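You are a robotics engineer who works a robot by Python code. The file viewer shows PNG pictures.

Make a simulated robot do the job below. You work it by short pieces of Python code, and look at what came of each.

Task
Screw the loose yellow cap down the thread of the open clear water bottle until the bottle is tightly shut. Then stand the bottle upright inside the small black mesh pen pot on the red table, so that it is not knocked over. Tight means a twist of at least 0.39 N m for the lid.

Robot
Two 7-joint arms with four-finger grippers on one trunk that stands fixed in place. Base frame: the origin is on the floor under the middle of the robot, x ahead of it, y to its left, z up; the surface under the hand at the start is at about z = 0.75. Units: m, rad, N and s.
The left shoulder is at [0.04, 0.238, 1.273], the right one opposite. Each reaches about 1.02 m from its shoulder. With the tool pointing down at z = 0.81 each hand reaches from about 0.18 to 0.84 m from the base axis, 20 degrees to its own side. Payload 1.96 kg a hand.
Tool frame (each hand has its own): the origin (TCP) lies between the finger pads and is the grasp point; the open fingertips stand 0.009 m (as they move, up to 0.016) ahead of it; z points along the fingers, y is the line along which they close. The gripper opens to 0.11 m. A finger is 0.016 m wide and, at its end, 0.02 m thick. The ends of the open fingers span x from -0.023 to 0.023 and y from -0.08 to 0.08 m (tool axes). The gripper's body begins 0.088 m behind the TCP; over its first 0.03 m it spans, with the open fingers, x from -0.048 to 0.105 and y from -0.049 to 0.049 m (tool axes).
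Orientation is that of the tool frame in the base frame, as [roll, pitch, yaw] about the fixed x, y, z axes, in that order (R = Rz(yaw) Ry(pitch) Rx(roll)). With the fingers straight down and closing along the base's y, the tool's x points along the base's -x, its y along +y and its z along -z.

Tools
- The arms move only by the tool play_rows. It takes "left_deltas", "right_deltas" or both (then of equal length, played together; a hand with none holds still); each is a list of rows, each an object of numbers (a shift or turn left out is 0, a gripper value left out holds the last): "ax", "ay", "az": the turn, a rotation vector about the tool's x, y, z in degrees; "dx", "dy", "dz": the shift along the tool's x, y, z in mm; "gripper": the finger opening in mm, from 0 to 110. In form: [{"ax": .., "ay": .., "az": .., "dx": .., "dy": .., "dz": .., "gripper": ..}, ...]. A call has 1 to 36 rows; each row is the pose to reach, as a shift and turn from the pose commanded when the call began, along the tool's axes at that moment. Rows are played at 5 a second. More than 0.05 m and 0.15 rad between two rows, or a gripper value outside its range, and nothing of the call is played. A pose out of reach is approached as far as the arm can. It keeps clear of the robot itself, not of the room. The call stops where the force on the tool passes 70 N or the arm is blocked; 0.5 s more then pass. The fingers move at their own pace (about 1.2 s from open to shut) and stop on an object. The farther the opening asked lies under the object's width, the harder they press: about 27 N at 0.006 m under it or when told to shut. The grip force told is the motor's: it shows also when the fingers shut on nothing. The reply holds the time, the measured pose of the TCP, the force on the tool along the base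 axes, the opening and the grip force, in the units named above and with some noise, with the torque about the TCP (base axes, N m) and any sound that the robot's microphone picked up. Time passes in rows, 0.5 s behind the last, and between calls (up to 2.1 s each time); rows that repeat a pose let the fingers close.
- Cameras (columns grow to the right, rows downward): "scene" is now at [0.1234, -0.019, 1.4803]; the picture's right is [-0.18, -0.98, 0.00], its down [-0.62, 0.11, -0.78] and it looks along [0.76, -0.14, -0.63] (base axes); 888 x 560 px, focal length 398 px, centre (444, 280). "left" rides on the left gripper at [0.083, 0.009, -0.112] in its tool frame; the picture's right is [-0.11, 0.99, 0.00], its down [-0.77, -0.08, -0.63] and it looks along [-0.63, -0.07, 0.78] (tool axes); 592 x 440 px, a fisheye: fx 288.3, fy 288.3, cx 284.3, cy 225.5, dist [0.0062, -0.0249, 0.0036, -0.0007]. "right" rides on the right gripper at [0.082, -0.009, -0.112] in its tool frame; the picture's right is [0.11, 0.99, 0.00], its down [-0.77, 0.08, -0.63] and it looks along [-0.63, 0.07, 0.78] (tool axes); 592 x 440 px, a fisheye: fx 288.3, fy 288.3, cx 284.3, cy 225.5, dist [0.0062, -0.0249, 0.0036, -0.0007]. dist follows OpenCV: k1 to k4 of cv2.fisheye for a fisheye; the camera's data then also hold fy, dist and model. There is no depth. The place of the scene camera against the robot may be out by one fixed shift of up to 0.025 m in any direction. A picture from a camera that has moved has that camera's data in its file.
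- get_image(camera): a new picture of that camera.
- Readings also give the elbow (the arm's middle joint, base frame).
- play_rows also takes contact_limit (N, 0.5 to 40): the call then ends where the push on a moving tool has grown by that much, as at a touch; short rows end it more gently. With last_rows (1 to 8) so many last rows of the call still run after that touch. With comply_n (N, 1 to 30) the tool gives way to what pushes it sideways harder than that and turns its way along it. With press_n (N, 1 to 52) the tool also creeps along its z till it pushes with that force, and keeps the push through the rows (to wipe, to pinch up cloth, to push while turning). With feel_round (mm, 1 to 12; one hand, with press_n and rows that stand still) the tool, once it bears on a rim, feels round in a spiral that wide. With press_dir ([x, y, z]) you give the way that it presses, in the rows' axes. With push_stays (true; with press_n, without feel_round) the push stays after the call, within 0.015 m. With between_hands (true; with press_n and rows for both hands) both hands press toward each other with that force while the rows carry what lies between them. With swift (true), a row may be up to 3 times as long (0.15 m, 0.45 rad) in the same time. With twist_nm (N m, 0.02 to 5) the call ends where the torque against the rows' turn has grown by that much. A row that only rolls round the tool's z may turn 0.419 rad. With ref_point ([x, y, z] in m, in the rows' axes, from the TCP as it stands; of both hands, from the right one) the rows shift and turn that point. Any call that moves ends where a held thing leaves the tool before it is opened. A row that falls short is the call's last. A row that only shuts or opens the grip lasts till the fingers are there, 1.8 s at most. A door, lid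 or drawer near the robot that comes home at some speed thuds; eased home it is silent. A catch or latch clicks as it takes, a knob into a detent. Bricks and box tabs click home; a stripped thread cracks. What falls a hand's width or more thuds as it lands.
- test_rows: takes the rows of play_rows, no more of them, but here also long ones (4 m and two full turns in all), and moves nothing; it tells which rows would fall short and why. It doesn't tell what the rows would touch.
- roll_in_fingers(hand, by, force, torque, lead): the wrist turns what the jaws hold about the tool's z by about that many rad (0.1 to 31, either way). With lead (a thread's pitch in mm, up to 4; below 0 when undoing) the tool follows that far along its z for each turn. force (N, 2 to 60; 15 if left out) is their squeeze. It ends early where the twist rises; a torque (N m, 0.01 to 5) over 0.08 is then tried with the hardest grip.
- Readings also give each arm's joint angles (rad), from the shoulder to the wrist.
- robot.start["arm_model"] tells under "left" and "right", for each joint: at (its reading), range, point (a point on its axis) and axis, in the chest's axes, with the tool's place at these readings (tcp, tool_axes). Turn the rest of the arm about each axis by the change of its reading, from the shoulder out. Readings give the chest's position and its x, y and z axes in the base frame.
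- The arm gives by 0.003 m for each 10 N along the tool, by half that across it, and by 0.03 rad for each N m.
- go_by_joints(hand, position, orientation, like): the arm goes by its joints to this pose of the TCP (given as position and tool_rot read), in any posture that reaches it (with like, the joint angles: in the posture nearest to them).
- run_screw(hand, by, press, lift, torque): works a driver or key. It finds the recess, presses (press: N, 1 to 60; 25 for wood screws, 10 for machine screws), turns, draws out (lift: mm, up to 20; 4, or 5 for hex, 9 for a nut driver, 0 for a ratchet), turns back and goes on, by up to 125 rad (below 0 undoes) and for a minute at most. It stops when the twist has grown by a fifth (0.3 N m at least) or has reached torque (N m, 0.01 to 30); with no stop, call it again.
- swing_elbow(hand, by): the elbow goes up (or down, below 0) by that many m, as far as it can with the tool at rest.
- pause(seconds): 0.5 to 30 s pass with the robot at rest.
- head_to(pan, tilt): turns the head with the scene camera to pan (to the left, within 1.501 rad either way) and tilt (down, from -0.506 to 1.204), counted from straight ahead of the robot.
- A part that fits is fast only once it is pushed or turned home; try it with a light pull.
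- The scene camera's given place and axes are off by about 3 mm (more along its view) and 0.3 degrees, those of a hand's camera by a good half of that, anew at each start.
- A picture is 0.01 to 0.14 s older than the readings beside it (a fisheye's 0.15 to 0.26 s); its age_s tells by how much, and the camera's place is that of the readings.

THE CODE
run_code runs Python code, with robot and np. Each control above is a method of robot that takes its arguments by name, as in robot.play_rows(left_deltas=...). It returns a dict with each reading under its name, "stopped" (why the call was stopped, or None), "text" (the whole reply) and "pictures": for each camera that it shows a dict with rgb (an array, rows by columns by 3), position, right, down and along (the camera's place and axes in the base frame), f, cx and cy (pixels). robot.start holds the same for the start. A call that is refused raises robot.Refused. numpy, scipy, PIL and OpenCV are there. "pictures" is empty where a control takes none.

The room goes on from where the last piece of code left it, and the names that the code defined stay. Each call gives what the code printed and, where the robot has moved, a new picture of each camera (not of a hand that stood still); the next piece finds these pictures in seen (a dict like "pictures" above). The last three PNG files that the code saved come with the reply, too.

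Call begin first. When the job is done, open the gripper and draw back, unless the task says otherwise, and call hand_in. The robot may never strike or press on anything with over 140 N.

Request:
begin()

```text
The code runs in /workdir/runs/start0.
time: 0.0
left_position: [0.4449, -0.0388, 1.2019]
left_tool_rot: [-3.142, -0.001, 2.663]
left_ft_force: [1.2, -0.3, -0.6]
left_torque: [-0.03, 0.03, 0.01]
left_gripper_width: 0.1097
left_grasp_force: 0.0
left_joint angles: [1.916, 0.23, -1.541, 1.908, -1.826, 1.897, -2.546]
left_elbow: [0.4525, 0.3044, 1.4252]
right_position: [0.3741, -0.5499, 1.1115]
right_tool_rot: [3.142, 0.001, -3.14]
right_ft_force: [-0.2, 0.1, 1.0]
right_torque: [0.01, 0.0, 0.02]
right_gripper_width: 0.1101
right_grasp_force: 0.1
right_joint angles: [1.522, -0.086, 1.332, 2.084, 0.684, 2.258, 0.328]
right_elbow: [0.4834, -0.2334, 1.257]
chest position: [-0.0003, -0.0005, 1.2734]
chest axes: [[1.0, 0.0, 0.0], [0.0, 1.0, 0.0], [0.0, 0.0, 1.0]]
head pan, tilt: [-0.182, 0.681]
at 0 s; pictures: scene, right, left
```

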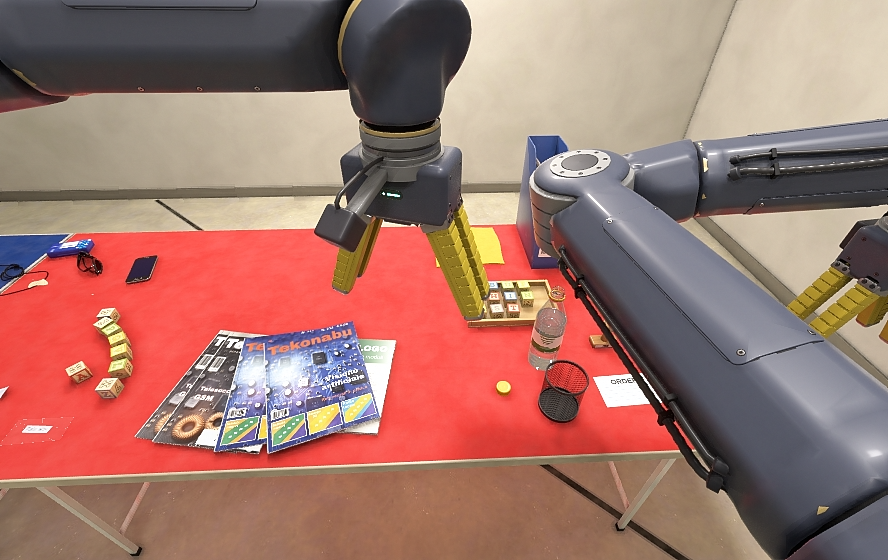

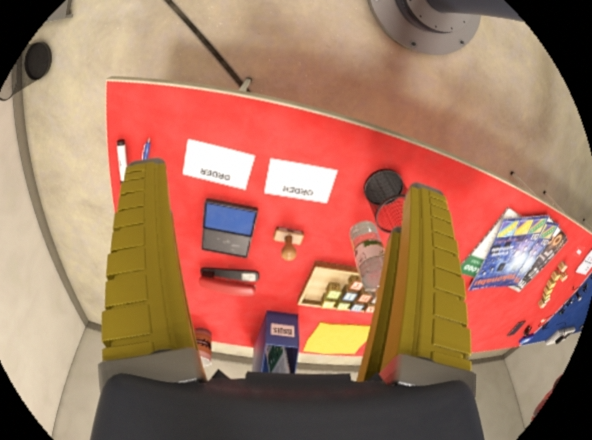

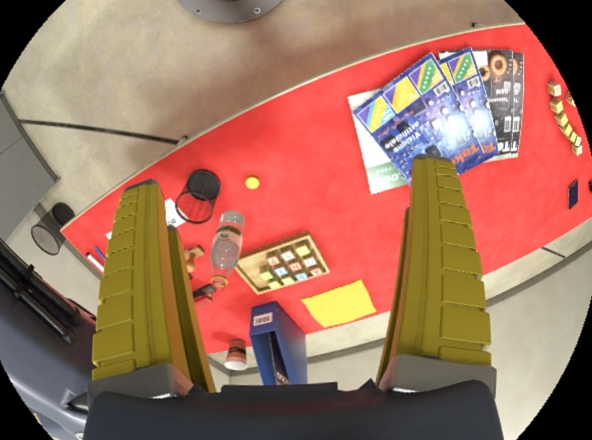

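```python
import numpy as np, cv2, json
from PIL import Image
s=robot.start
print(s.keys())
for k,v in s.items():
    if k not in('pictures','text'): print(k, v)
for k,p in s['pictures'].items():
    print(k,{a:b for a,b in p.items() if a!='rgb'}, p['rgb'].shape)
im=s['pictures']['scene']['rgb']
Image.fromarray(im[260:450,450:660]).resize((1050,950),Image.LANCZOS).save('a.png')
print([m for m in dir(robot) if not m.startswith('_')])
```

```text
dict_keys(['stopped', 'text', 'time', 'left_position', 'left_tool_rot', 'left_ft_force', 'left_torque', 'left_gripper_width', 'left_grasp_force', 'left_joint angles', 'left_elbow', 'right_position', 'right_tool_rot', 'right_ft_force', 'right_torque', 'right_gripper_width', 'right_grasp_force', 'right_joint angles', 'right_elbow', 'chest position', 'chest axes', 'head pan, tilt', 'pictures', 'arm_model'])
stopped None
time 0.0
left_position [0.4449, -0.0388, 1.2019]
left_tool_rot [-3.142, -0.001, 2.663]
left_ft_force [1.2, -0.3, -0.6]
left_torque [-0.03, 0.03, 0.01]
left_gripper_width 0.1097
left_grasp_force 0.0
left_joint angles [1.916, 0.23, -1.541, 1.908, -1.826, 1.897, -2.546]
left_elbow [0.4525, 0.3044, 1.4252]
right_position [0.3741, -0.5499, 1.1115]
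right_tool_rot [3.142, 0.001, -3.14]
right_ft_force [-0.2, 0.1, 1.0]
right_torque [0.01, 0.0, 0.02]
right_gripper_width 0.1101
right_grasp_force 0.1
right_joint angles [1.522, -0.086, 1.332, 2.084, 0.684, 2.258, 0.328]
right_elbow [0.4834, -0.2334, 1.257]
chest position [-0.0003, -0.0005, 1.2734]
chest axes [[1.0, 0.0, 0.0], [0.0, 1.0, 0.0], [0.0, 0.0, 1.0]]
head pan, tilt [-0.182, 0.681]
arm_model {'left': {'at': [1.91707, 0.23038, -1.54043, 1.90764, -1.82492, 1.89665, -2.54713], 'range': [[-1.15192, 2.96706], [-0.40143, 2.56563], [-2.56563, 2.56563], [0.03491, 2.51327], [-2.86234, 2.86234], [-2.86234, 2.86234], [-3.00197, 3.00197]], 'point': [[0.04, 0.1611, 0.0], [0.04, 0.2383, 0.0], [0.1616, 0.2686, 0.0439], [0.452, 0.3072, 0.1497], [0.4708, 0.1944, 0.1602], [0.4452, -0.0377, 0.1581], [0.4451, -0.0378, 0.1031]], 'axis': [[0.0, -1.0, 0.0], [-0.3394, 0.0, 0.9406], [-0.9158, -0.2284, -0.3305], [0.3458, -0.0295, -0.9378], [0.1097, 0.9939, 0.0091], [0.7607, 0.4147, 0.4995], [0.0004, 0.0009, 1.0]], 'slides': [False, False, False, False, False, False, False], 'tcp': [0.4451, -0.0379, -0.0698], 'tool_axes': [[-0.8881, 0.4597, -0.0001], [0.4597, 0.8881, -0.001], [-0.0004, -0.0009, -1.0]]}, 'right': {'at': [1.5221, -0.08622, 1.33186, 2.08427, 0.68365, 2.25846, 0.32742], 'range': [[-1.15192, 2.96706], [-0.40143, 2.56563], [-2.56563, 2.56563], [0.03491, 2.51327], [-2.86234, 2.86234], [-2.86234, 2.86234], [-3.00197, 3.00197]], 'point': [[0.04, -0.1611, 0.0], [0.04, -0.2383, 0.0], [0.1721, -0.2269, -0.0064], [0.4835, -0.2322, -0.0138], [0.4691, -0.3428, 0.0134], [0.3743, -0.5496, 0.0663], [0.3743, -0.5496, 0.0113]], 'axis': [[0.0, -1.0, 0.0], [-0.0487, 0.0, -0.9988], [0.9951, 0.0861, -0.0485], [-0.027, -0.2358, -0.9714], [-0.406, -0.8854, 0.2262], [0.2785, -0.8202, -0.4997], [0.0001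, -0.0006, -1.0]], 'slides': [False, False, False, False, False, False, False], 'tcp': [0.3743, -0.5497, -0.1616], 'tool_axes': [[-1.0, 0.0, -0.0001], [0.0, 1.0, -0.0006], [0.0001, -0.0006, -1.0]]}}
scene {'position': array([ 0.1234, -0.019 ,  1.4803]), 'right': array([-0.1802, -0.9836,  0.    ]), 'down': array([-0.6194,  0.1135, -0.7768]), 'along': array([ 0.7641, -0.14  , -0.6297]), 'f': 397.7, 'cx': 444.0, 'cy': 280.0, 'age_s': 0.048} (560, 888, 3)
right {'position': array([ 0.2918, -0.5576,  1.2241]), 'right': array([-1.073e-01,  9.942e-01,  1.000e-04]), 'down': array([0.773 , 0.0833, 0.629 ]), 'along': array([ 0.6253,  0.0675, -0.7774]), 'f': 288.3, 'cx': 284.3, 'cy': 225.5, 'fy': 288.3, 'dist': array([ 0.0062, -0.0249,  0.0036, -0.0007]), 'model': 'fisheye', 'age_s': 0.22} (440, 592, 3)
left {'position': array([0.3758, 0.0092, 1.3154]), 'right': array([5.522e-01, 8.338e-01, 1.000e-04]), 'down': array([ 0.648 , -0.4293,  0.6291]), 'along': array([ 0.5245, -0.3473, -0.7773]), 'f': 288.3, 'cx': 284.3, 'cy': 225.5, 'fy': 288.3, 'dist': array([ 0.0062, -0.0249,  0.0036, -0.0007]), 'model': 'fisheye', 'age_s': 0.181} (440, 592, 3)
['Refused', 'start']
at 0 s; pictures: a.png
```

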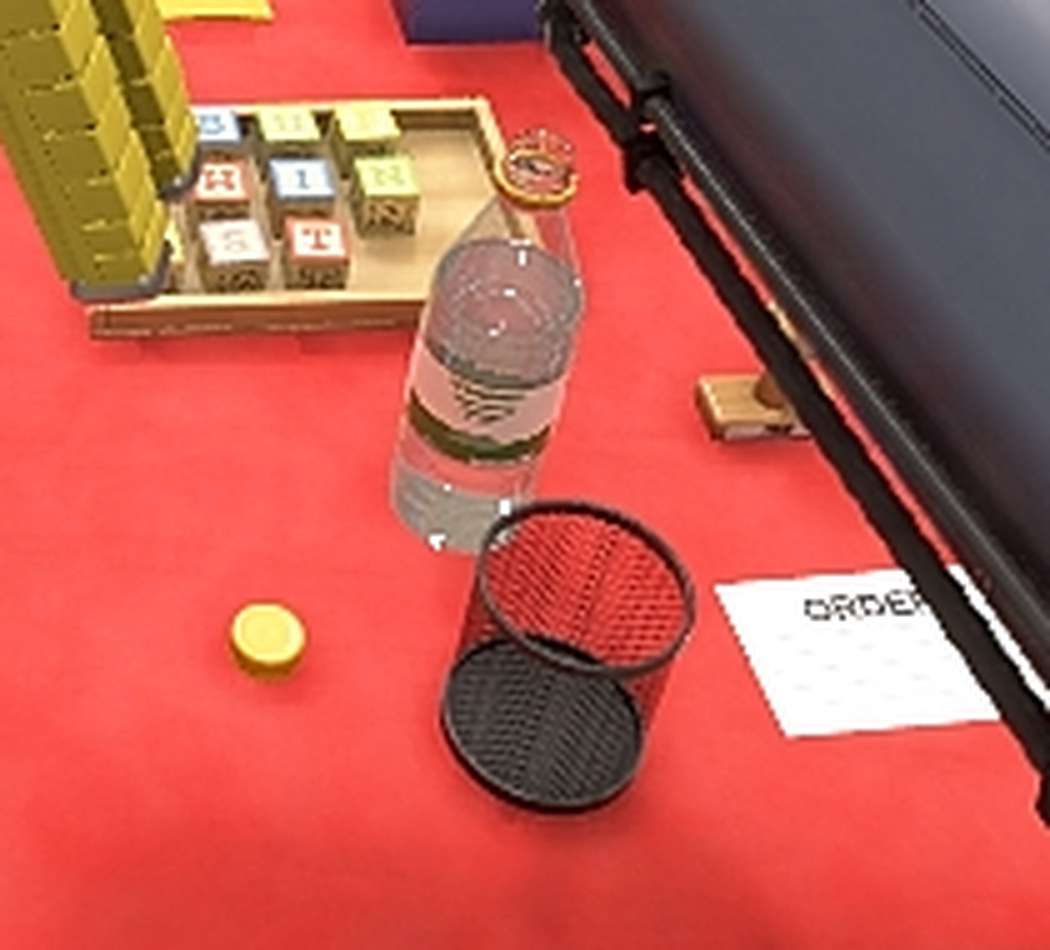

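```python
from scipy.spatial.transform import Rotation as Rot
def ray(p,u,v):
    if p.get('model')=='fisheye':
        K=np.array([[p['f'],0,p['cx']],[0,p['fy'],p['cy']],[0,0,1.]])
        x=(u-p['cx'])/p['f']; y=(v-p['cy'])/p['fy']
        td=np.hypot(x,y); k=p['dist']; t=td
        for _ in range(20):
            f=t*(1+k[0]*t**2+k[1]*t**4+k[2]*t**6+k[3]*t**8)-td
            d=1+3*k[0]*t**2+5*k[1]*t**4+7*k[2]*t**6+9*k[3]*t**8
            t-=f/d
        s_=np.sin(t)/max(td,1e-9)
        c=np.array([x*s_,y*s_,np.cos(t)])
    else:
        c=np.array([(u-p['cx'])/p['f'],(v-p['cy'])/p['f'],1.])
    d=c[0]*np.array(p['right'])+c[1]*np.array(p['down'])+c[2]*np.array(p['along'])
    return np.array(p['position']),d/np.linalg.norm(d)
def proj(p,P):
    P=np.atleast_2d(P)-np.array(p['position'])
    x=P@np.array(p['right']);y=P@np.array(p['down']);z=P@np.array(p['along'])
    if p.get('model')=='fisheye':
        r=np.hypot(x,y);t=np.arctan2(r,z);k=p['dist']
        td=t*(1+k[0]*t**2+k[1]*t**4+k[2]*t**6+k[3]*t**8)
        return np.stack([p['cx']+p['f']*td*x/np.maximum(r,1e-9),p['cy']+p['fy']*td*y/np.maximum(r,1e-9)],1)
    return np.stack([p['cx']+p['f']*x/z,p['cy']+p['f']*y/z],1)
def onz(p,u,v,z):
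    o,d=ray(p,u,v);return o+d*(z-o[2])/d[2]
def tri(obs):
    A=np.zeros((3,3));b=np.zeros(3);rs=[]
    for p,u,v in obs:
        o,d=ray(p,u,v);M=np.eye(3)-np.outer(d,d);A+=M;b+=M@o;rs.append((o,M))
    X=np.linalg.solve(A,b)
    return X,[round(float(np.linalg.norm(M@(X-o))),4) for o,M in rs]
def crop(p,x0,y0,x1,y1,s,name,grid=True):
    im=cv2.resize(np.ascontiguousarray(p['rgb'][y0:y1,x0:x1]),None,fx=s,fy=s,interpolation=cv2.INTER_CUBIC)
    if grid:
        st=10 if s>=5 else 20
        for x in range((x0//st+1)*st,x1,st):
            X=int((x-x0+.5)*s);cv2.line(im,(X,0),(X,8),(0,255,255),1);cv2.putText(im,str(x),(X-12,20),0,.35,(0,255,255),1)
        for y in range((y0//st+1)*st,y1,st):
            Y=int((y-y0+.5)*s);cv2.line(im,(0,Y),(8,Y),(0,255,255),1);cv2.putText(im,str(y),(10,Y+4),0,.35,(0,255,255),1)
    Image.fromarray(im).save(name)
P0=s['pictures']
crop(P0['left'],160,150,290,310,6,'a.png')
crop(P0['right'],320,150,440,310,6,'b.png')
S=P0['scene'];L=P0['left'];Rr=P0['right']
print('cap',tri([(S,503.6,386.5),(L,252.5,183)]))
print('neck ring',tri([(S,557.5,295),(L,219,282)]))
print('pot base',tri([(S,558.5,404),(L,203,185),(Rr,383,187)]))
print('pot rim',tri([(S,567,377.5),(L,195,207)]))
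```

```text
cap (array([ 0.6132579 , -0.23657324,  0.75709555]), [0.0046, 0.0046])
neck ring (array([ 0.68326165, -0.35704143,  0.94060806]), [0.0035, 0.0035])
pot base (array([ 0.55072051, -0.33539382,  0.75719325]), [0.0051, 0.0046, 0.0006])
pot rim (array([ 0.55985525, -0.34382168,  0.83020364]), [0.0054, 0.0054])
at 0 s; pictures: a.png, b.png
```

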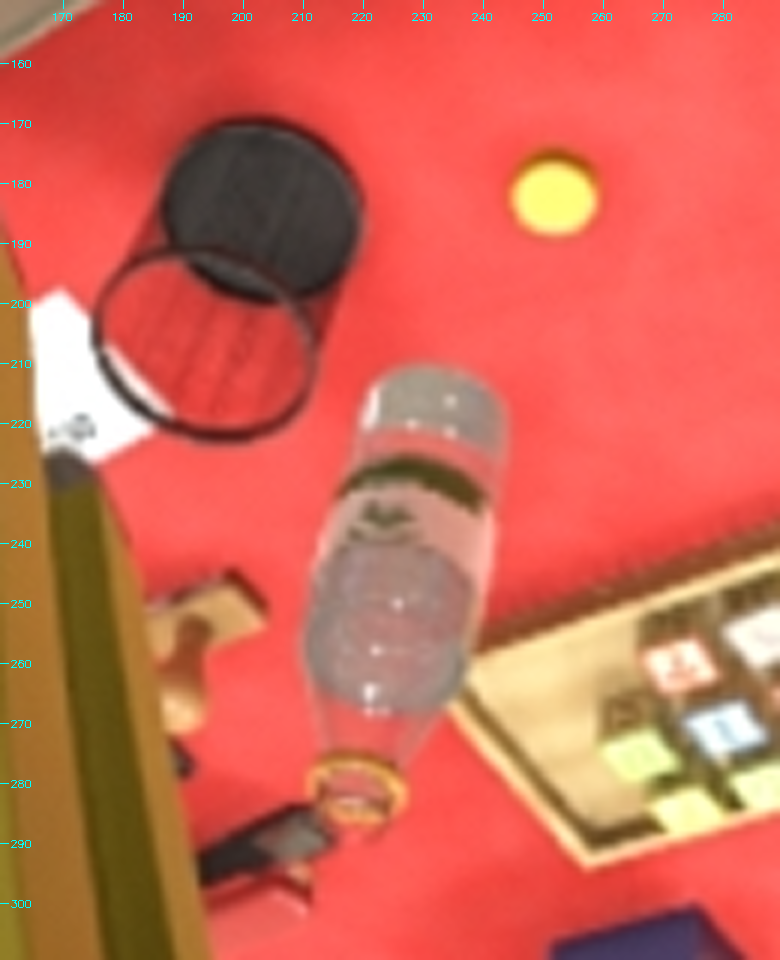

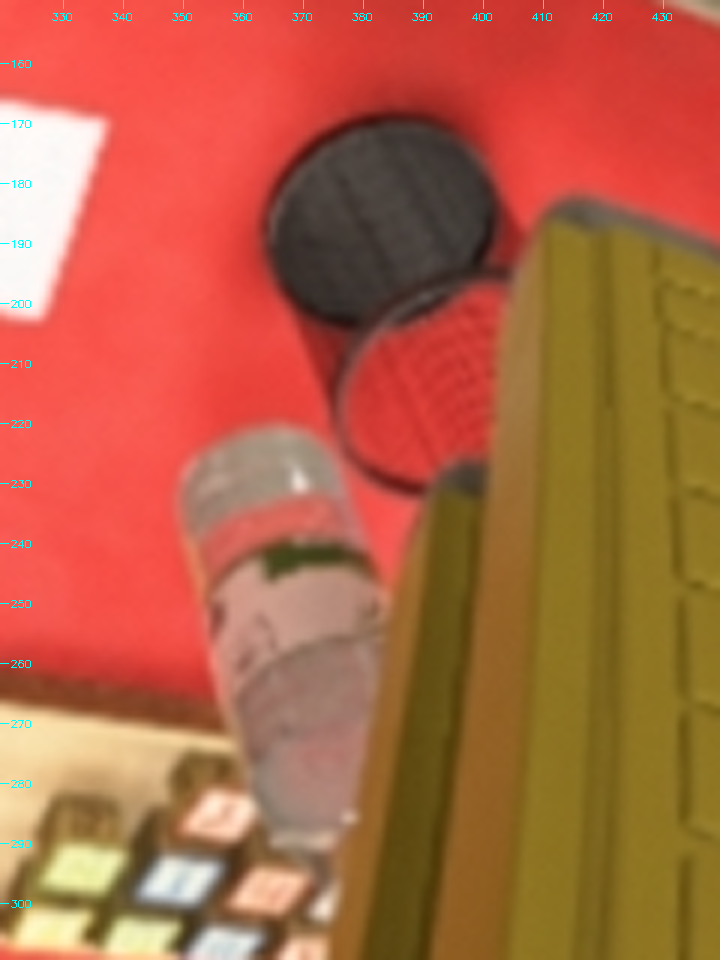

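```python
st={'r':robot.start}
def upd(r):
    st['r']=r;return r
def pose(h,r=None):
    r=r or st['r']
    return np.array(r[h+'_position']),Rot.from_euler('xyz',r[h+'_tool_rot']).as_matrix()
def Rdown(yaw_deg=0):
    return Rot.from_euler('z',yaw_deg,degrees=True).as_matrix()@np.diag([-1.,1,-1])
def mkrow(p0,R0,p,R,g=None):
    d=R0.T@(p-p0)*1000;a=Rot.from_matrix(R0.T@R).as_rotvec(degrees=True)
    row=dict(dx=float(d[0]),dy=float(d[1]),dz=float(d[2]),ax=float(a[0]),ay=float(a[1]),az=float(a[2]))
    if g is not None: row['gripper']=float(g)
    return row
def mkrows(h,p,R=None,step=0.025,astep=0.1,g=None,n=None,hold=1,base=None):
    p0,R0=base or pose(h)
    p=np.array(p,float);R=R0 if R is None else R
    rv=Rot.from_matrix(R0.T@R).as_rotvec()
    if n is None: n=int(max(1,np.ceil(1.3*np.linalg.norm(p-p0)/step),np.ceil(1.3*np.linalg.norm(rv)/astep)))
    n=min(n,36-hold)
    rows=[]
    for i in range(1,n+1):
        t=i/n; t=0.5*t+0.5*(3*t*t-2*t**3)
        rows.append(mkrow(p0,R0,p0+(p-p0)*t,R0@Rot.from_rotvec(rv*t).as_matrix(),g))
    return rows+[dict(rows[-1]) for _ in range(hold)]
def show(r,hs=('left','right')):
    print('t',r['time'],'stopped',r['stopped'])
    for h in hs:
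        if h+'_position' in r: print(h,r[h+'_position'],r[h+'_tool_rot'],'F',r[h+'_ft_force'],'T',r[h+'_torque'],'w',r[h+'_gripper_width'],'gf',r[h+'_grasp_force'])
def goto(h,p,R=None,step=0.025,astep=0.1,g=None,n=None,hold=1,**kw):
    rows=mkrows(h,p,R,step,astep,g,n,hold)
    r=upd(robot.play_rows(**{h+'_deltas':rows},**kw));show(r,[h]);return r
r=goto('left',[0.42,0.2,1.15],Rdown(-20))
print(r['text'])
r=goto('right',[0.52,-0.36,1.05],Rdown(0))
print(r['text'])
```

```text
t 3.3 stopped None
left [0.42, 0.2005, 1.1503] [3.14, 0.002, 2.796] F [-0.7, 0.5, 0.5] T [0.01, 0.04, 0.0] w 0.1097 gf 0.1
time: 3.3
left_position: [0.42, 0.2005, 1.1503]
left_tool_rot: [3.14, 0.002, 2.796]
left_ft_force: [-0.7, 0.5, 0.5]
left_torque: [0.01, 0.04, 0.0]
left_gripper_width: 0.1097
left_grasp_force: 0.1
left_joint angles: [1.892, 0.82, -1.635, 2.29, -1.902, 1.892, -2.634]
left_elbow: [0.3509, 0.5395, 1.3743]
right_position: [0.3741, -0.5498, 1.1116]
right_tool_rot: [3.142, 0.001, -3.14]
right_ft_force: [0.5, 0.3, -0.3]
right_torque: [0.02, -0.01, -0.03]
right_gripper_width: 0.1101
right_grasp_force: 0.0
right_joint angles: [1.522, -0.086, 1.332, 2.084, 0.684, 2.258, 0.328]
right_elbow: [0.4834, -0.2334, 1.257]
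left joints allow a turn about the tool's z of: [0.349, -6.109]
chest position: [-0.0003, -0.0004, 1.2734]
chest axes: [[1.0, 0.0, 0.0], [0.0, 1.0, -0.0001], [0.0, 0.0001, 1.0]]
head pan, tilt: [-0.182, 0.681]
t 8.3 stopped None
right [0.5194, -0.3586, 1.047] [-3.14, 0.001, -3.14] F [-0.7, 0.0, 0.1] T [-0.02, -0.04, 0.03] w 0.1101 gf 0.0
time: 8.3
left_position: [0.42, 0.2002, 1.1504]
left_tool_rot: [3.14, 0.002, 2.794]
left_ft_force: [-0.1, -0.1, -0.2]
left_torque: [0.0, 0.03, 0.01]
left_gripper_width: 0.1097
left_grasp_force: 0.0
left_joint angles: [1.892, 0.819, -1.635, 2.29, -1.902, 1.892, -2.634]
left_elbow: [0.3509, 0.5395, 1.3743]
right_position: [0.5194, -0.3586, 1.047]
right_tool_rot: [-3.14, 0.001, -3.14]
right_ft_force: [-0.7, 0.0, 0.1]
right_torque: [-0.02, -0.04, 0.03]
right_gripper_width: 0.1101
right_grasp_force: 0.0
right_joint angles: [2.133, -0.367, 2.344, 1.977, 0.925, 1.063, 1.58]
right_elbow: [0.4071, -0.1021, 1.4761]
right joints allow a turn about the tool's z of: [0.0, -4.712]
chest position: [-0.0004, -0.0005, 1.2734]
chest axes: [[1.0, 0.0, 0.0001], [0.0, 1.0, 0.0], [-0.0001, 0.0, 1.0]]
head pan, tilt: [-0.182, 0.681]
at 8 s; pictures: scene, right, left
```

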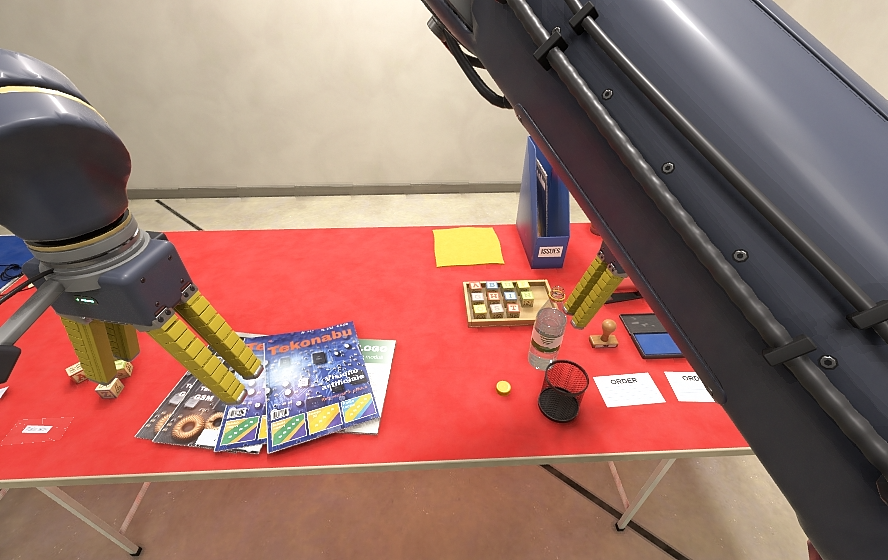

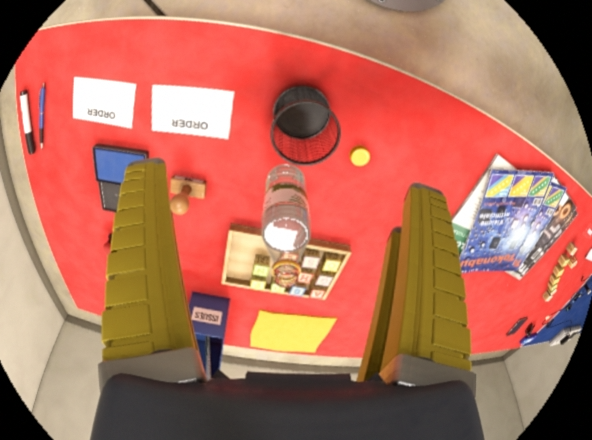

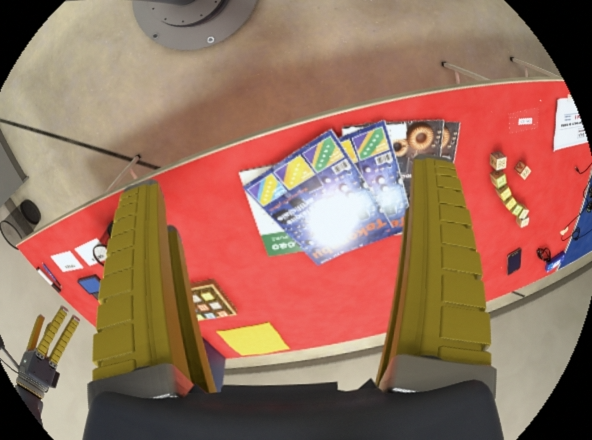

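```python
AM=robot.start['arm_model'];CH=np.array([-0.0003,-0.0005,1.2734])
def fk(h,q,pts=False):
    m=AM[h];T=np.eye(4);P=[]
    for i in range(7):
        a=np.array(m['axis'][i]);a=a/np.linalg.norm(a);p=np.array(m['point'][i])
        P.append(T[:3,:3]@p+T[:3,3]+CH)
        Ri=Rot.from_rotvec(a*(q[i]-m['at'][i])).as_matrix();Ti=np.eye(4);Ti[:3,:3]=Ri;Ti[:3,3]=p-Ri@p
        T=T@Ti
    p=T[:3,:3]@np.array(m['tcp'])+T[:3,3]+CH;R=T[:3,:3]@np.array(m['tool_axes']).T
    return (p,R,np.array(P)) if pts else (p,R)
for h in('left','right'):
    p,R=fk(h,st['r'][h+'_joint angles']);print(p,Rot.from_matrix(R).as_euler('xyz'))
from scipy.optimize import least_squares
def ik(h,p,R,q0,w=0.002,margin=0.05):
    rg=np.array(AM[h]['range']);lo=rg[:,0]+margin;hi=rg[:,1]-margin
    q0=np.clip(q0,lo+1e-4,hi-1e-4)
    def f(q):
        pp,RR=fk(h,q);return np.r_[pp-p,0.2*Rot.from_matrix(R.T@RR).as_rotvec(),w*(q-q0)]
    s_=least_squares(f,q0,bounds=(lo,hi),max_nfev=60);return s_.x,np.linalg.norm(f(s_.x)[:6])
def img(c):
    r=robot.get_image(camera=c);return r['pictures'][c]
R1=img('right');S1=img('scene')
print({a:b for a,b in R1.items() if a!='rgb'})
crop(R1,240,70,390,300,5,'a.png')
crop(S1,480,270,610,430,7,'b.png')
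```

```text
[0.41946294 0.2008091  1.15054546] [3.13950765e+00 1.28743616e-03 2.79368152e+00]
[ 0.51919549 -0.35973148  1.04910382] [-3.14012756e+00  1.62358608e-04 -3.14147726e+00]
{'position': array([ 0.4362, -0.3675,  1.1606]), 'right': array([-0.1072,  0.9942, -0.0016]), 'down': array([0.7727, 0.0843, 0.6291]), 'along': array([ 0.6257,  0.0661, -0.7772]), 'f': 288.3, 'cx': 284.3, 'cy': 225.5, 'fy': 288.3, 'dist': array([ 0.0062, -0.0249,  0.0036, -0.0007]), 'model': 'fisheye', 'age_s': 0.218}
at 8 s; pictures: a.png, b.png
```

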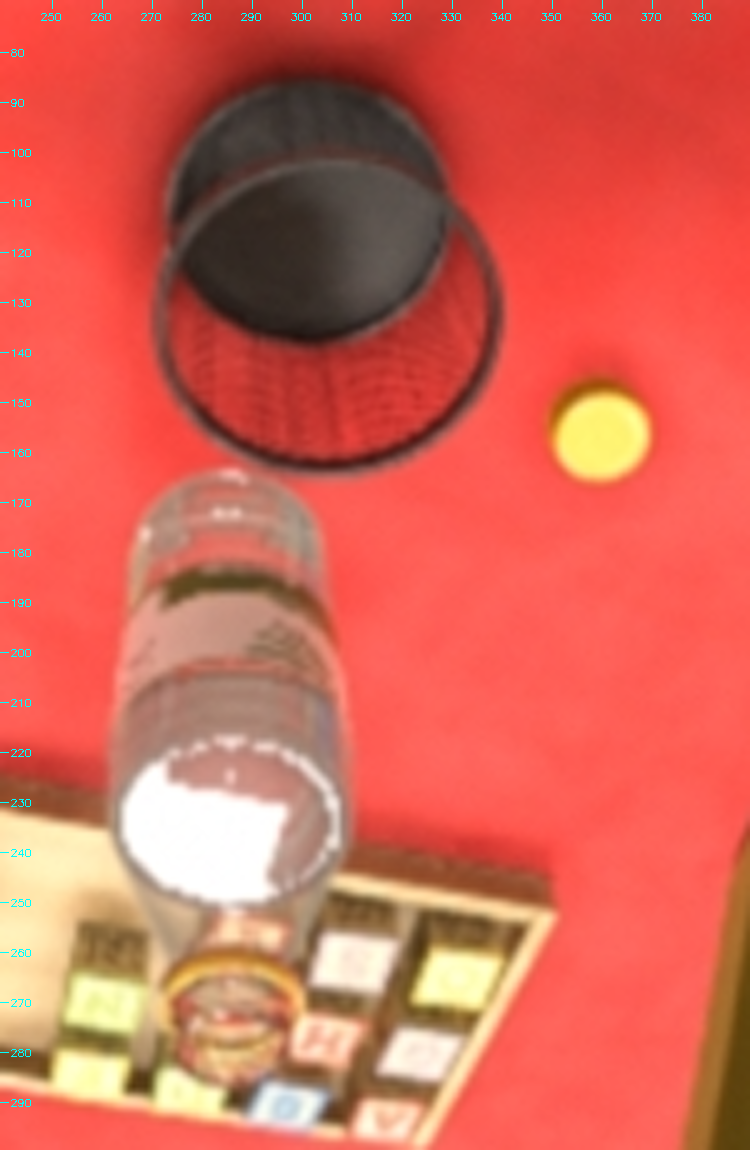

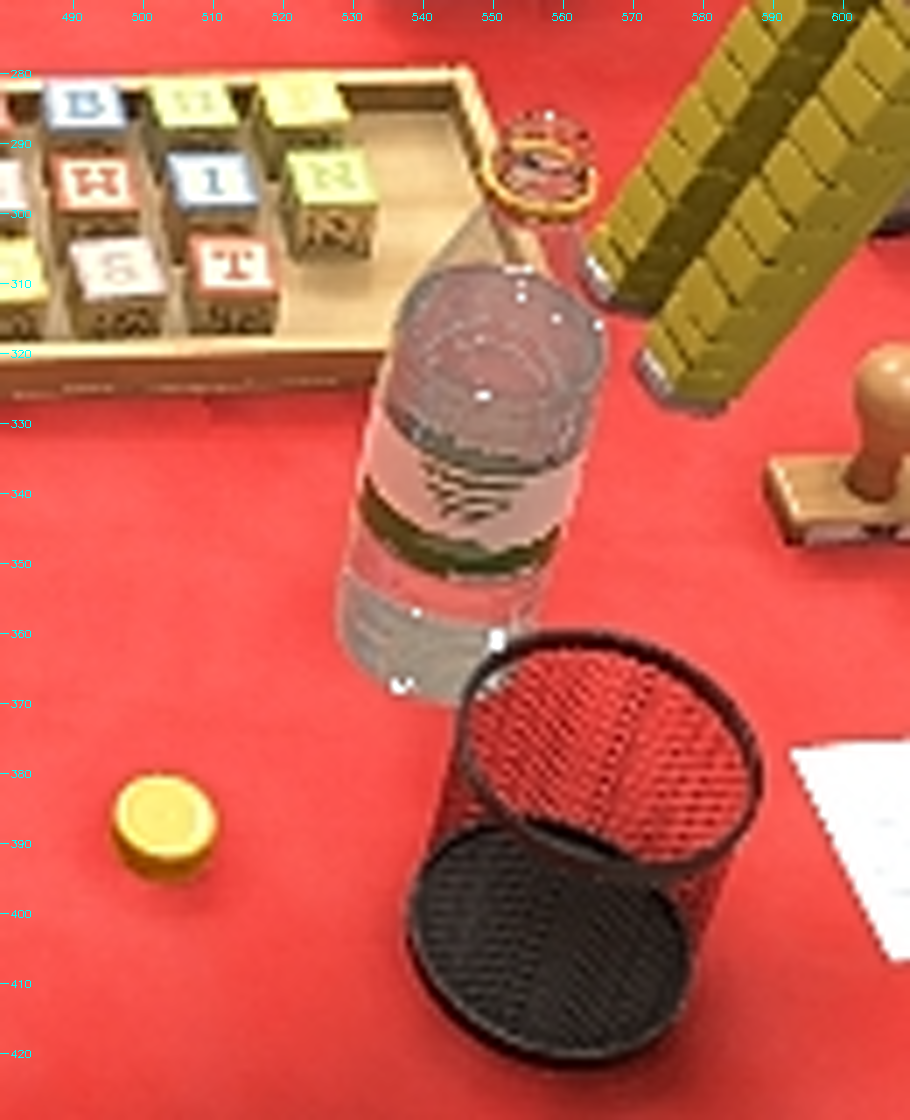

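```python
print('cap',tri([(R1,359.7,156.5),(L,252,182.5)]))
print('ring',tri([(R1,286,270),(L,219,280.5)]))
print('potbase',tri([(R1,301,112),(L,203.5,184.5),(Rr,383,186.5)]))
print('potrim',tri([(R1,305,132.5),(L,194,207)]))
q=np.array(st['r']['right_joint angles'])
for p,yaw in [([0.61,-0.235,0.9],0),([0.61,-0.235,0.76],0),([0.61,-0.235,0.76],45),([0.61,-0.235,0.76],90),([0.68,-0.355,0.97],0),([0.68,-0.355,0.97],90)]:
    for q0 in (q,np.array([1.3,0.4,1.2,1.5,1.0,1.9,0.5])):
        qq,e=ik('right',np.array(p),Rdown(yaw),q0);print(p,yaw,qq.round(2),round(e,4),fk('right',qq,True)[2][3].round(2))
```

```text
cap (array([ 0.60892126, -0.23154678,  0.75872951]), [0.0007, 0.0007])
ring (array([ 0.66822705, -0.3410697 ,  0.94946249]), [0.0003, 0.0003])
potbase (array([ 0.55222903, -0.33200596,  0.75092898]), [0.0016, 0.0017, 0.0006])
potrim (array([ 0.55129203, -0.33142541,  0.84200702]), [0.0007, 0.0007])
[0.61, -0.235, 0.9] 0 [ 1.84 -0.35  2.52  1.54  0.92  1.04  1.95] 0.0326 [ 0.45 -0.1   1.36]
[0.61, -0.235, 0.9] 0 [ 1.84 -0.35  2.52  1.54  0.92  1.04  1.95] 0.0326 [ 0.45 -0.1   1.36]
[0.61, -0.235, 0.76] 0 [ 1.58 -0.35  2.52  1.38  1.09  0.83  2.02] 0.0151 [ 0.46 -0.1   1.25]
[0.61, -0.235, 0.76] 0 [ 1.58 -0.35  2.52  1.38  1.1   0.83  2.02] 0.0151 [ 0.46 -0.1   1.25]
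[0.61, -0.235, 0.76] 45 [ 1.58 -0.35  2.52  1.38  1.09  0.83  1.24] 0.0151 [ 0.46 -0.1   1.25]
[0.61, -0.235, 0.76] 45 [ 1.58 -0.35  2.52  1.38  1.09  0.83  1.24] 0.0151 [ 0.46 -0.1   1.25]
[0.61, -0.235, 0.76] 90 [ 1.58 -0.35  2.52  1.38  1.09  0.83  0.45] 0.0151 [ 0.46 -0.1   1.25]
[0.61, -0.235, 0.76] 90 [ 1.58 -0.35  2.52  1.38  1.09  0.83  0.45] 0.0151 [ 0.46 -0.1   1.25]
[0.68, -0.355, 0.97] 0 [ 1.83 -0.28  2.28  1.36  0.81  1.21  1.93] 0.0 [ 0.46 -0.14  1.36]
[0.68, -0.355, 0.97] 0 [ 1.19 -0.35  1.1   1.36  1.17  2.27  1.44] 0.0 [ 0.44 -0.11  1.13]
[0.68, -0.355, 0.97] 90 [ 1.93 -0.17  2.52  1.36  0.61  1.03  0.54] 0.0 [ 0.46 -0.18  1.4 ]
[0.68, -0.355, 0.97] 90 [ 1.2  -0.35  1.11  1.36  1.17  2.26 -0.13] 0.0 [ 0.44 -0.11  1.13]
at 8 s; pictures: none, as the robot has not moved
```

```python
rng=np.random.default_rng(0)
def sols(h,p,R,n=30):
    rg=np.array(AM[h]['range']);out=[]
    for i in range(n):
        q0=rg[:,0]+(rg[:,1]-rg[:,0])*rng.random(7)
        qq,e=ik(h,np.array(p),R,q0,w=0.0005)
        if e<1e-3:
            m=np.min(np.minimum(qq-rg[:,0],rg[:,1]-qq));out.append((m,qq))
    out.sort(key=lambda x:-x[0])
    for m,qq in out[:8]: print(h,round(m,2),qq.round(2),'elbow',fk(h,qq,True)[2][3].round(2))
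    return out
print('cap');o=sols('right',[0.609,-0.232,0.76],Rdown(0))
print('top');o=sols('right',[0.668,-0.341,0.97],Rdown(0))
def Rside(az,tilt):
    a=np.radians(az);t=np.radians(tilt)
    z=np.array([np.cos(a)*np.cos(t),np.sin(a)*np.cos(t),-np.sin(t)])
    x=np.array([np.cos(a)*np.sin(t),np.sin(a)*np.sin(t),np.cos(t)])
    return np.stack([x,np.cross(z,x),z],1)
for az,t in[(-45,0),(-60,0),(-60,15),(-50,15)]:
    print('left side',az,t);o=sols('left',[0.673,-0.349,0.87],Rside(az,t),15)
```

```text
cap
right 1.0 [ 0.97  0.6  -1.34  1.44  1.6  -1.67  1.34] elbow [ 0.36 -0.46  1.06]
right 0.76 [ 0.67  0.44 -0.75  1.44  1.46 -2.11  1.32] elbow [ 0.31 -0.41  0.97]
right 0.5 [ 1.35  0.56 -2.    1.44 -2.03  1.18 -2.5 ] elbow [ 0.42 -0.45  1.18]
right 0.41 [ 0.51  0.15 -0.23  1.44  1.2  -2.45  1.17] elbow [ 0.28 -0.3   0.91]
right 0.38 [ 1.19  0.6  -1.71  1.44 -2.26  1.4  -2.62] elbow [ 0.39 -0.46  1.13]
right 0.37 [ 0.49  0.08 -0.13  1.44  2.3   2.49  2.29] elbow [ 0.28 -0.27  0.9 ]
right 0.2 [ 0.99  0.6  -1.36  1.44 -2.53  1.65 -2.8 ] elbow [ 0.36 -0.46  1.07]
right 0.2 [ 0.51 -0.2   0.27  1.44  0.61 -2.42  0.68] elbow [ 0.28 -0.16  0.91]
top
right 0.79 [ 1.52  0.77 -1.69  1.43  2.07 -1.69  1.18] elbow [ 0.38 -0.52  1.25]
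right 0.77 [ 1.58  0.76 -1.8   1.43  2.09 -1.62  1.14] elbow [ 0.38 -0.52  1.27]
right 0.66 [ 1.64  0.75 -1.9   1.43  2.12 -1.55  1.11] elbow [ 0.39 -0.52  1.29]
right 0.23 [ 1.87  0.64 -2.34  1.43  2.28 -1.23  0.93] elbow [ 0.4  -0.48  1.36]
right 0.16 [ 0.94  0.55 -0.58  1.43  2.04 -2.71  1.6 ] elbow [ 0.37 -0.46  1.07]
right 0.11 [ 1.84  0.66 -2.28  1.43 -1.61  1.28 -2.89] elbow [ 0.4  -0.49  1.35]
right 0.1 [ 1.04 -0.3   0.82  1.43  0.17 -2.64  0.31] elbow [ 0.42 -0.13  1.08]
right 0.1 [ 1.77  0.7  -2.14  1.43 -1.74  1.38 -2.9 ] elbow [ 0.39 -0.5   1.33]
left side -45 0
left 0.14 [ 0.87 -0.26 -1.57  0.78 -1.19 -0.57 -0.65] elbow [0.36 0.09 1.  ]
left 0.14 [ 0.85 -0.26 -1.54  0.78 -1.22 -0.55 -0.67] elbow [0.36 0.09 1.  ]
left 0.13 [ 0.94 -0.27 -1.77  0.78  1.79  0.68  2.22] elbow [0.37 0.09 1.02]
left 0.11 [ 0.7  -0.29 -1.15  0.78  1.28  0.33  2.25] elbow [0.32 0.08 0.96]
left 0.1 [ 0.69 -0.3  -1.12  0.78  1.24  0.31  2.27] elbow [0.31 0.08 0.96]
left 0.09 [ 1.06 -0.31 -2.07  0.78 -0.74 -0.83 -0.41] elbow [0.39 0.08 1.06]
left 0.09 [ 0.67 -0.31 -1.07  0.78  1.16  0.28  2.31] elbow [0.31 0.08 0.96]
left 0.08 [ 0.64 -0.32 -0.99  0.78 -2.   -0.24 -0.63] elbow [0.3  0.07 0.95]
left side -60 0
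left 0.16 [ 0.9  -0.24 -1.55  0.67 -2.1  -0.44  0.18] elbow [0.37 0.1  1.01]
left 0.15 [ 0.98 -0.25 -1.77  0.67 -1.75 -0.53  0.1 ] elbow [0.39 0.1  1.03]
left 0.15 [ 0.99 -0.25 -1.82  0.67 -1.69 -0.55  0.09] elbow [0.39 0.1  1.04]
left 0.13 [ 1.06 -0.27 -2.03  0.67 -1.42 -0.65  0.1 ] elbow [0.4  0.09 1.06]
left 0.12 [ 0.74 -0.28 -1.04  0.67 -0.26  0.34 -2.56] elbow [0.33 0.09 0.98]
left 0.08 [ 0.69 -0.32 -0.85  0.67 -0.71  0.38 -2.32] elbow [0.32 0.07 0.97]
left 0.07 [ 1.15 -0.33 -2.34  0.67 -1.07 -0.81  0.17] elbow [0.4  0.07 1.08]
left 0.05 [ 0.99 -0.25 -1.82  0.68  1.17  0.55  2.95] elbow [0.39 0.1  1.04]
left side -60 15
left 0.22 [ 1.02 -0.18 -1.64  0.88  2.25  0.12  1.97] elbow [0.4  0.12 1.05]
left 0.22 [ 1.02 -0.18 -1.64  0.87 -0.83 -0.12 -1.1 ] elbow [0.4  0.12 1.05]
left 0.22 [ 0.94 -0.19 -1.46  0.88  0.09 -0.07 -2.24] elbow [0.39 0.12 1.02]
left 0.21 [ 1.05 -0.19 -1.72  0.87  2.11  0.17  2.18] elbow [0.41 0.12 1.06]
left 0.09 [ 0.67 -0.31 -0.78  0.87 -2.2   0.42 -0.92] elbow [0.32 0.08 0.96]
left 0.05 [ 1.34 -0.35 -2.48  0.87 -0.78 -0.59 -0.02] elbow [0.43 0.07 1.16]
left 0.05 [ 0.64 -0.35 -0.66  0.87 -2.26  0.48 -1.02] elbow [0.3  0.07 0.96]
left 0.05 [ 0.9  -0.19 -1.36  0.88  0.71 -0.1  -2.95] elbow [0.38 0.12 1.01]
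left side -50 15
left 0.2 [ 1.04 -0.2  -1.73  0.94 -0.42 -0.44 -1.23] elbow [0.4  0.12 1.05]
left 0.14 [ 1.2  -0.26 -2.09  0.94 -0.42 -0.57 -0.75] elbow [0.43 0.1  1.11]
left 0.13 [ 0.87 -0.21 -1.39  0.94  2.73  0.33  1.13] elbow [0.37 0.12 1.  ]
left 0.06 [ 0.84 -0.21 -1.33  0.94  2.8   0.32  1.  ] elbow [0.36 0.11 1.  ]
left 0.05 [ 1.32 -0.35 -2.39  0.94 -0.34 -0.68 -0.41] elbow [0.43 0.06 1.15]
left 0.05 [ 0.6  -0.35 -0.75  0.94 -2.81  0.35 -0.34] elbow [0.29 0.06 0.95]
left 0.05 [ 0.6  -0.35 -0.75  0.94 -2.81  0.35 -0.34] elbow [0.29 0.06 0.95]
at 8 s; pictures: none, as the robot has not moved
```

```python
r=goto('right',[0.48,-0.45,1.17],Rdown(0))
print(r['right_joint angles'],r['right_elbow'])
pt=np.array([0.5,-0.42,1.17])
qq,e=ik('right',pt,Rdown(0),np.array([1.6,1.0,-1.6,1.9,1.9,-1.8,0.8]));print(qq.round(2),e,fk('right',qq,True)[2].round(2))
try:
    r=upd(robot.go_by_joints(hand='right',position=pt.tolist(),orientation=[np.pi,0,np.pi],like=qq.tolist()));print(r['text'])
except robot.Refused as ex: print('refused',ex)
```

```text
t 10.5 stopped None
right [0.4826, -0.4524, 1.1718] [3.142, 0.001, -3.14] F [0.0, 0.4, 0.1] T [-0.02, 0.01, -0.01] w 0.1101 gf 0.0
[2.332, -0.222, 2.189, 1.936, 0.585, 1.208, 1.524] [0.3693, -0.1677, 1.5625]
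[ 2.01  1.16 -1.8   1.92  2.49 -2.06  1.45] 3.185716926504745e-05 [[ 0.04 -0.16  1.27]
 [ 0.04 -0.24  1.27]
 [ 0.09 -0.36  1.3 ]
 [ 0.23 -0.63  1.36]
 [ 0.33 -0.58  1.37]
 [ 0.5  -0.42  1.4 ]
 [ 0.5  -0.42  1.34]]
refused it found no way there; nothing moved
at 10 s; pictures: scene, right
```

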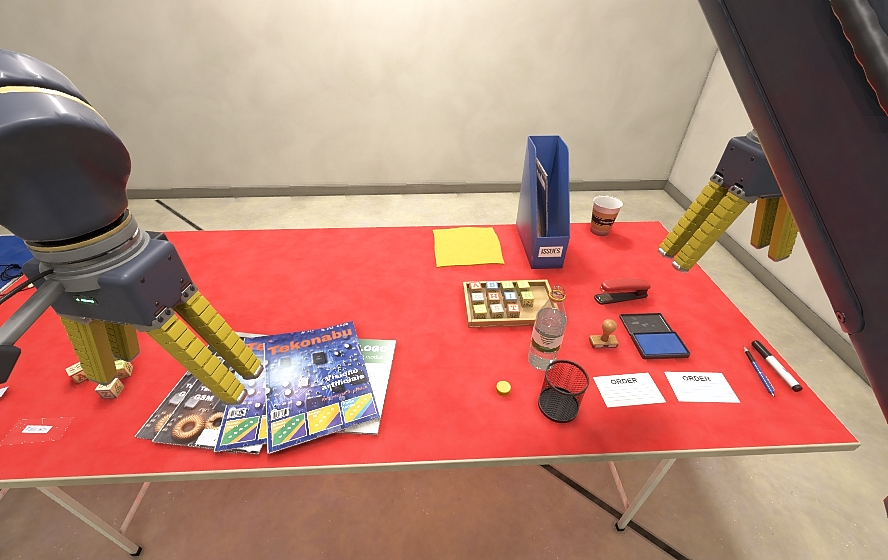

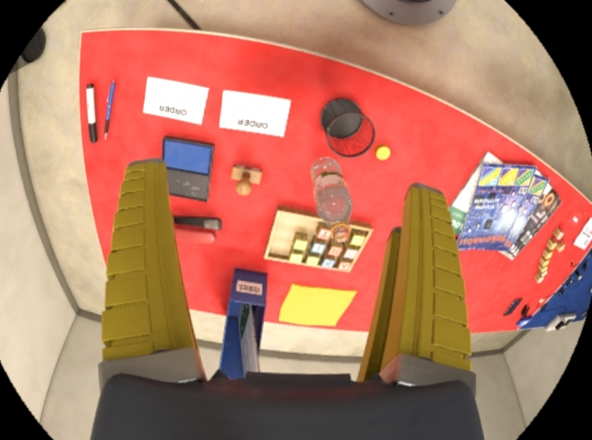

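```python
R2=img('right');S2=img('scene')
qend,e=ik('right',np.array([0.58,-0.36,1.10]),Rdown(0),np.array([1.6,0.9,-1.6,1.7,2.1,-1.8,1.2]))
W=[np.array(st['r']['right_joint angles']),np.array([1.7,0.0,1.4,1.7,0.8,0.7,1.4]),np.array([1.1,0.2,0.6,1.6,1.1,0.4,1.3]),np.array([0.9,0.55,-0.2,1.7,1.5,-0.5,1.2]),np.array([1.25,0.8,-0.9,1.75,1.9,-1.3,1.2]),qend]
print(qend.round(2),e)
for a,b in zip(W[:-1],W[1:]):
    for t in (0,0.25,0.5,0.75):
        p,R,P=fk('right',a+(b-a)*t,True);print(t,'tcp',p.round(2),'z',R[:,2].round(2),'elb',P[3].round(2),'wr',P[5].round(2))
print('holder top',tri([(S2,545,136),(R2,240,330)]))
print('table near edge',onz(S2,600,457,0.745),onz(S2,858,443,0.745),onz(S2,200,477,0.745))
```

```text
[ 1.75  0.96 -1.69  1.76  2.3  -1.93  1.42] 1.0943710813504102e-05
0 tcp [ 0.48 -0.45  1.17] z [ 0.  0. -1.] elb [ 0.37 -0.17  1.56] wr [ 0.48 -0.45  1.4 ]
0.25 tcp [ 0.46 -0.56  1.17] z [-0.07 -0.24 -0.97] elb [ 0.41 -0.2   1.51] wr [ 0.47 -0.51  1.39]
0.5 tcp [ 0.42 -0.67  1.19] z [-0.18 -0.48 -0.86] elb [ 0.44 -0.22  1.46] wr [ 0.46 -0.56  1.38]
0.75 tcp [ 0.39 -0.75  1.23] z [-0.29 -0.69 -0.66] elb [ 0.47 -0.25  1.4 ] wr [ 0.46 -0.59  1.39]
0 tcp [ 0.37 -0.8   1.31] z [-0.37 -0.84 -0.38] elb [ 0.48 -0.27  1.34] wr [ 0.46 -0.61  1.39]
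0.25 tcp [ 0.37 -0.82  1.38] z [-0.4  -0.91 -0.1 ] elb [ 0.48 -0.29  1.28] wr [ 0.46 -0.61  1.4 ]
0.5 tcp [ 0.4  -0.81  1.45] z [-0.35 -0.92  0.19] elb [ 0.47 -0.31  1.22] wr [ 0.48 -0.6   1.4 ]
0.75 tcp [ 0.46 -0.77  1.5 ] z [-0.21 -0.86  0.46] elb [ 0.46 -0.33  1.16] wr [ 0.51 -0.58  1.39]
0 tcp [ 0.55 -0.71  1.52] z [-0.   -0.74  0.67] elb [ 0.44 -0.35  1.1 ] wr [ 0.55 -0.54  1.36]
0.25 tcp [ 0.61 -0.62  1.57] z [ 0.21 -0.46  0.86] elb [ 0.42 -0.38  1.09] wr [ 0.56 -0.51  1.38]
0.5 tcp [ 0.67 -0.5   1.58] z [ 0.43 -0.12  0.89] elb [ 0.4  -0.41  1.08] wr [ 0.57 -0.47  1.37]
0.75 tcp [ 0.72 -0.38  1.52] z [0.62 0.23 0.76] elb [ 0.38 -0.44  1.07] wr [ 0.58 -0.44  1.35]
0 tcp [ 0.75 -0.28  1.42] z [0.72 0.52 0.46] elb [ 0.36 -0.46  1.06] wr [ 0.59 -0.4   1.31]
0.25 tcp [ 0.75 -0.21  1.38] z [0.69 0.69 0.22] elb [ 0.36 -0.48  1.1 ] wr [ 0.59 -0.37  1.33]
0.5 tcp [ 0.73 -0.17  1.33] z [ 0.63  0.78 -0.05] elb [ 0.37 -0.5   1.13] wr [ 0.59 -0.35  1.34]
0.75 tcp [ 0.72 -0.16  1.27] z [ 0.55  0.77 -0.34] elb [ 0.36 -0.52  1.16] wr [ 0.59 -0.33  1.34]
0 tcp [ 0.69 -0.18  1.2 ] z [ 0.45  0.67 -0.59] elb [ 0.36 -0.54  1.19] wr [ 0.59 -0.33  1.34]
0.25 tcp [ 0.67 -0.2   1.16] z [ 0.35  0.53 -0.77] elb [ 0.35 -0.55  1.23] wr [ 0.59 -0.32  1.34]
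0.5 tcp [ 0.64 -0.24  1.13] z [ 0.24  0.36 -0.9 ] elb [ 0.35 -0.56  1.26] wr [ 0.59 -0.33  1.34]
0.75 tcp [ 0.61 -0.3   1.11] z [ 0.12  0.18 -0.98] elb [ 0.33 -0.57  1.29] wr [ 0.58 -0.34  1.33]
holder top (array([ 0.93670554, -0.45288211,  1.08320709]), [0.1007, 0.1007])
table near edge [ 0.43840948 -0.37711174  0.745     ] [ 0.37380954 -0.88545361  0.745     ] [0.53495152 0.35777412 0.745     ]
at 10 s; pictures: none, as the robot has not moved
```

```python
def gbj(h,q):
    p,R=fk(h,q)
    r=upd(robot.go_by_joints(hand=h,position=p.tolist(),orientation=Rot.from_matrix(R).as_euler('xyz').tolist(),like=list(map(float,q))))
    show(r,[h]);print(r[h+'_joint angles']);return r
for w in W[1:]:
    try:
        r=gbj('right',w)
        if r['stopped'] or np.abs(np.array(r['right_joint angles'])-w).max()>0.5: print('deviates');break
    except robot.Refused as ex: print('refused',ex);break
```

```text
t 12.6 stopped None
right [0.373, -0.8029, 1.3047] [-2.006, -0.424, 2.915] F [0.3, 0.8, 0.9] T [0.03, 0.01, 0.01] w 0.1101 gf 0.0
[1.747, -0.005, 1.456, 1.698, 0.717, 0.644, 1.484]
refused it found no way there; nothing moved
at 13 s; pictures: scene, right
```

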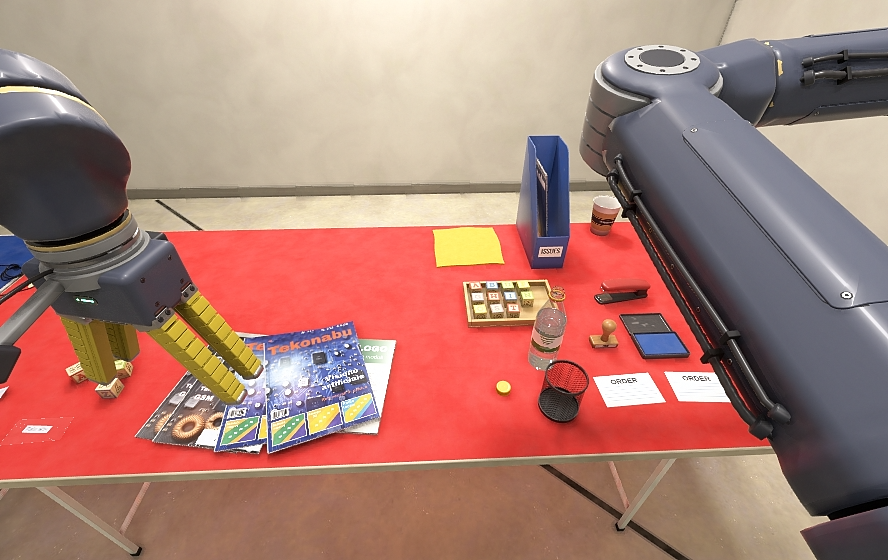

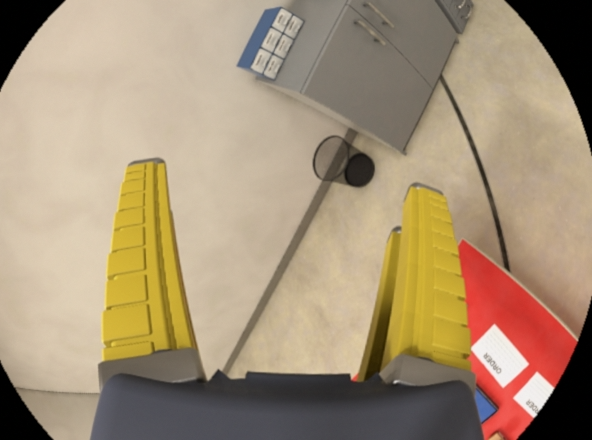

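```python
def qnow(h): return np.array(st['r'][h+'_joint angles'])
cands=[W[1]+(W[2]-W[1])*0.5, W[2], W[2]+(W[3]-W[2])*0.5, W[3], W[3]+(W[4]-W[3])*0.5,W[4]]
for w in cands:
    try:
        r=gbj('right',w)
        if r['stopped'] or np.abs(qnow('right')-w).max()>0.6: print('deviates',w);break
    except robot.Refused as ex: print('refused',w,ex);break
```

```text
t 14.4 stopped None
right [0.4043, -0.8097, 1.4487] [-1.348, -0.588, 2.65] F [0.2, -0.5, 0.2] T [0.0, 0.01, 0.01] w 0.1101 gf 0.1
[1.649, -0.005, 1.311, 1.642, 0.035, 0.323, 2.183]
deviates [1.4  0.1  1.   1.65 0.95 0.55 1.35]
at 14 s; pictures: scene, right
```

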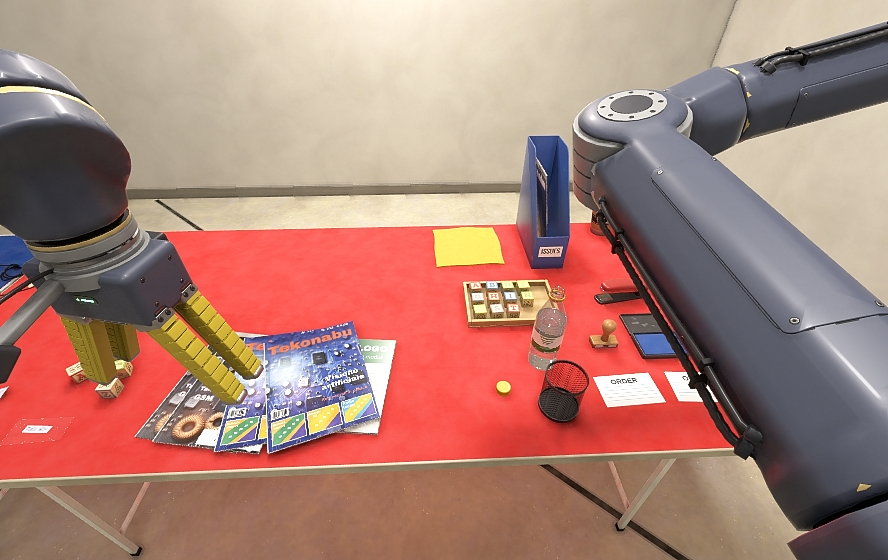

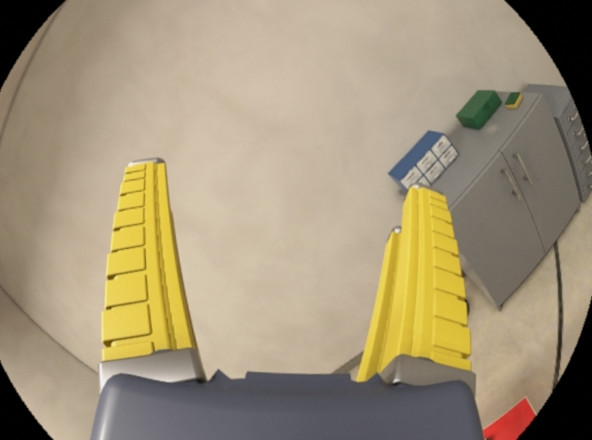

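```python
done=False
for w in [W[4],W[3]+(W[4]-W[3])*0.5,W[3],W[2]+(W[3]-W[2])*0.5,W[2]]:
    try:
        r=gbj('right',w);print('went',w);break
    except robot.Refused as ex: print('refused',w,ex)
```

```text
t 22.6 stopped None
right [0.6906, -0.1786, 1.2028] [2.292, 0.464, 2.925] F [0.0, 1.2, -0.7] T [0.01, -0.02, -0.03] w 0.1101 gf 0.0
[1.438, 0.874, -1.199, 1.749, 1.95, -1.075, 1.119]
went [ 1.25  0.8  -0.9   1.75  1.9  -1.3   1.2 ]
at 23 s; pictures: scene, right
```

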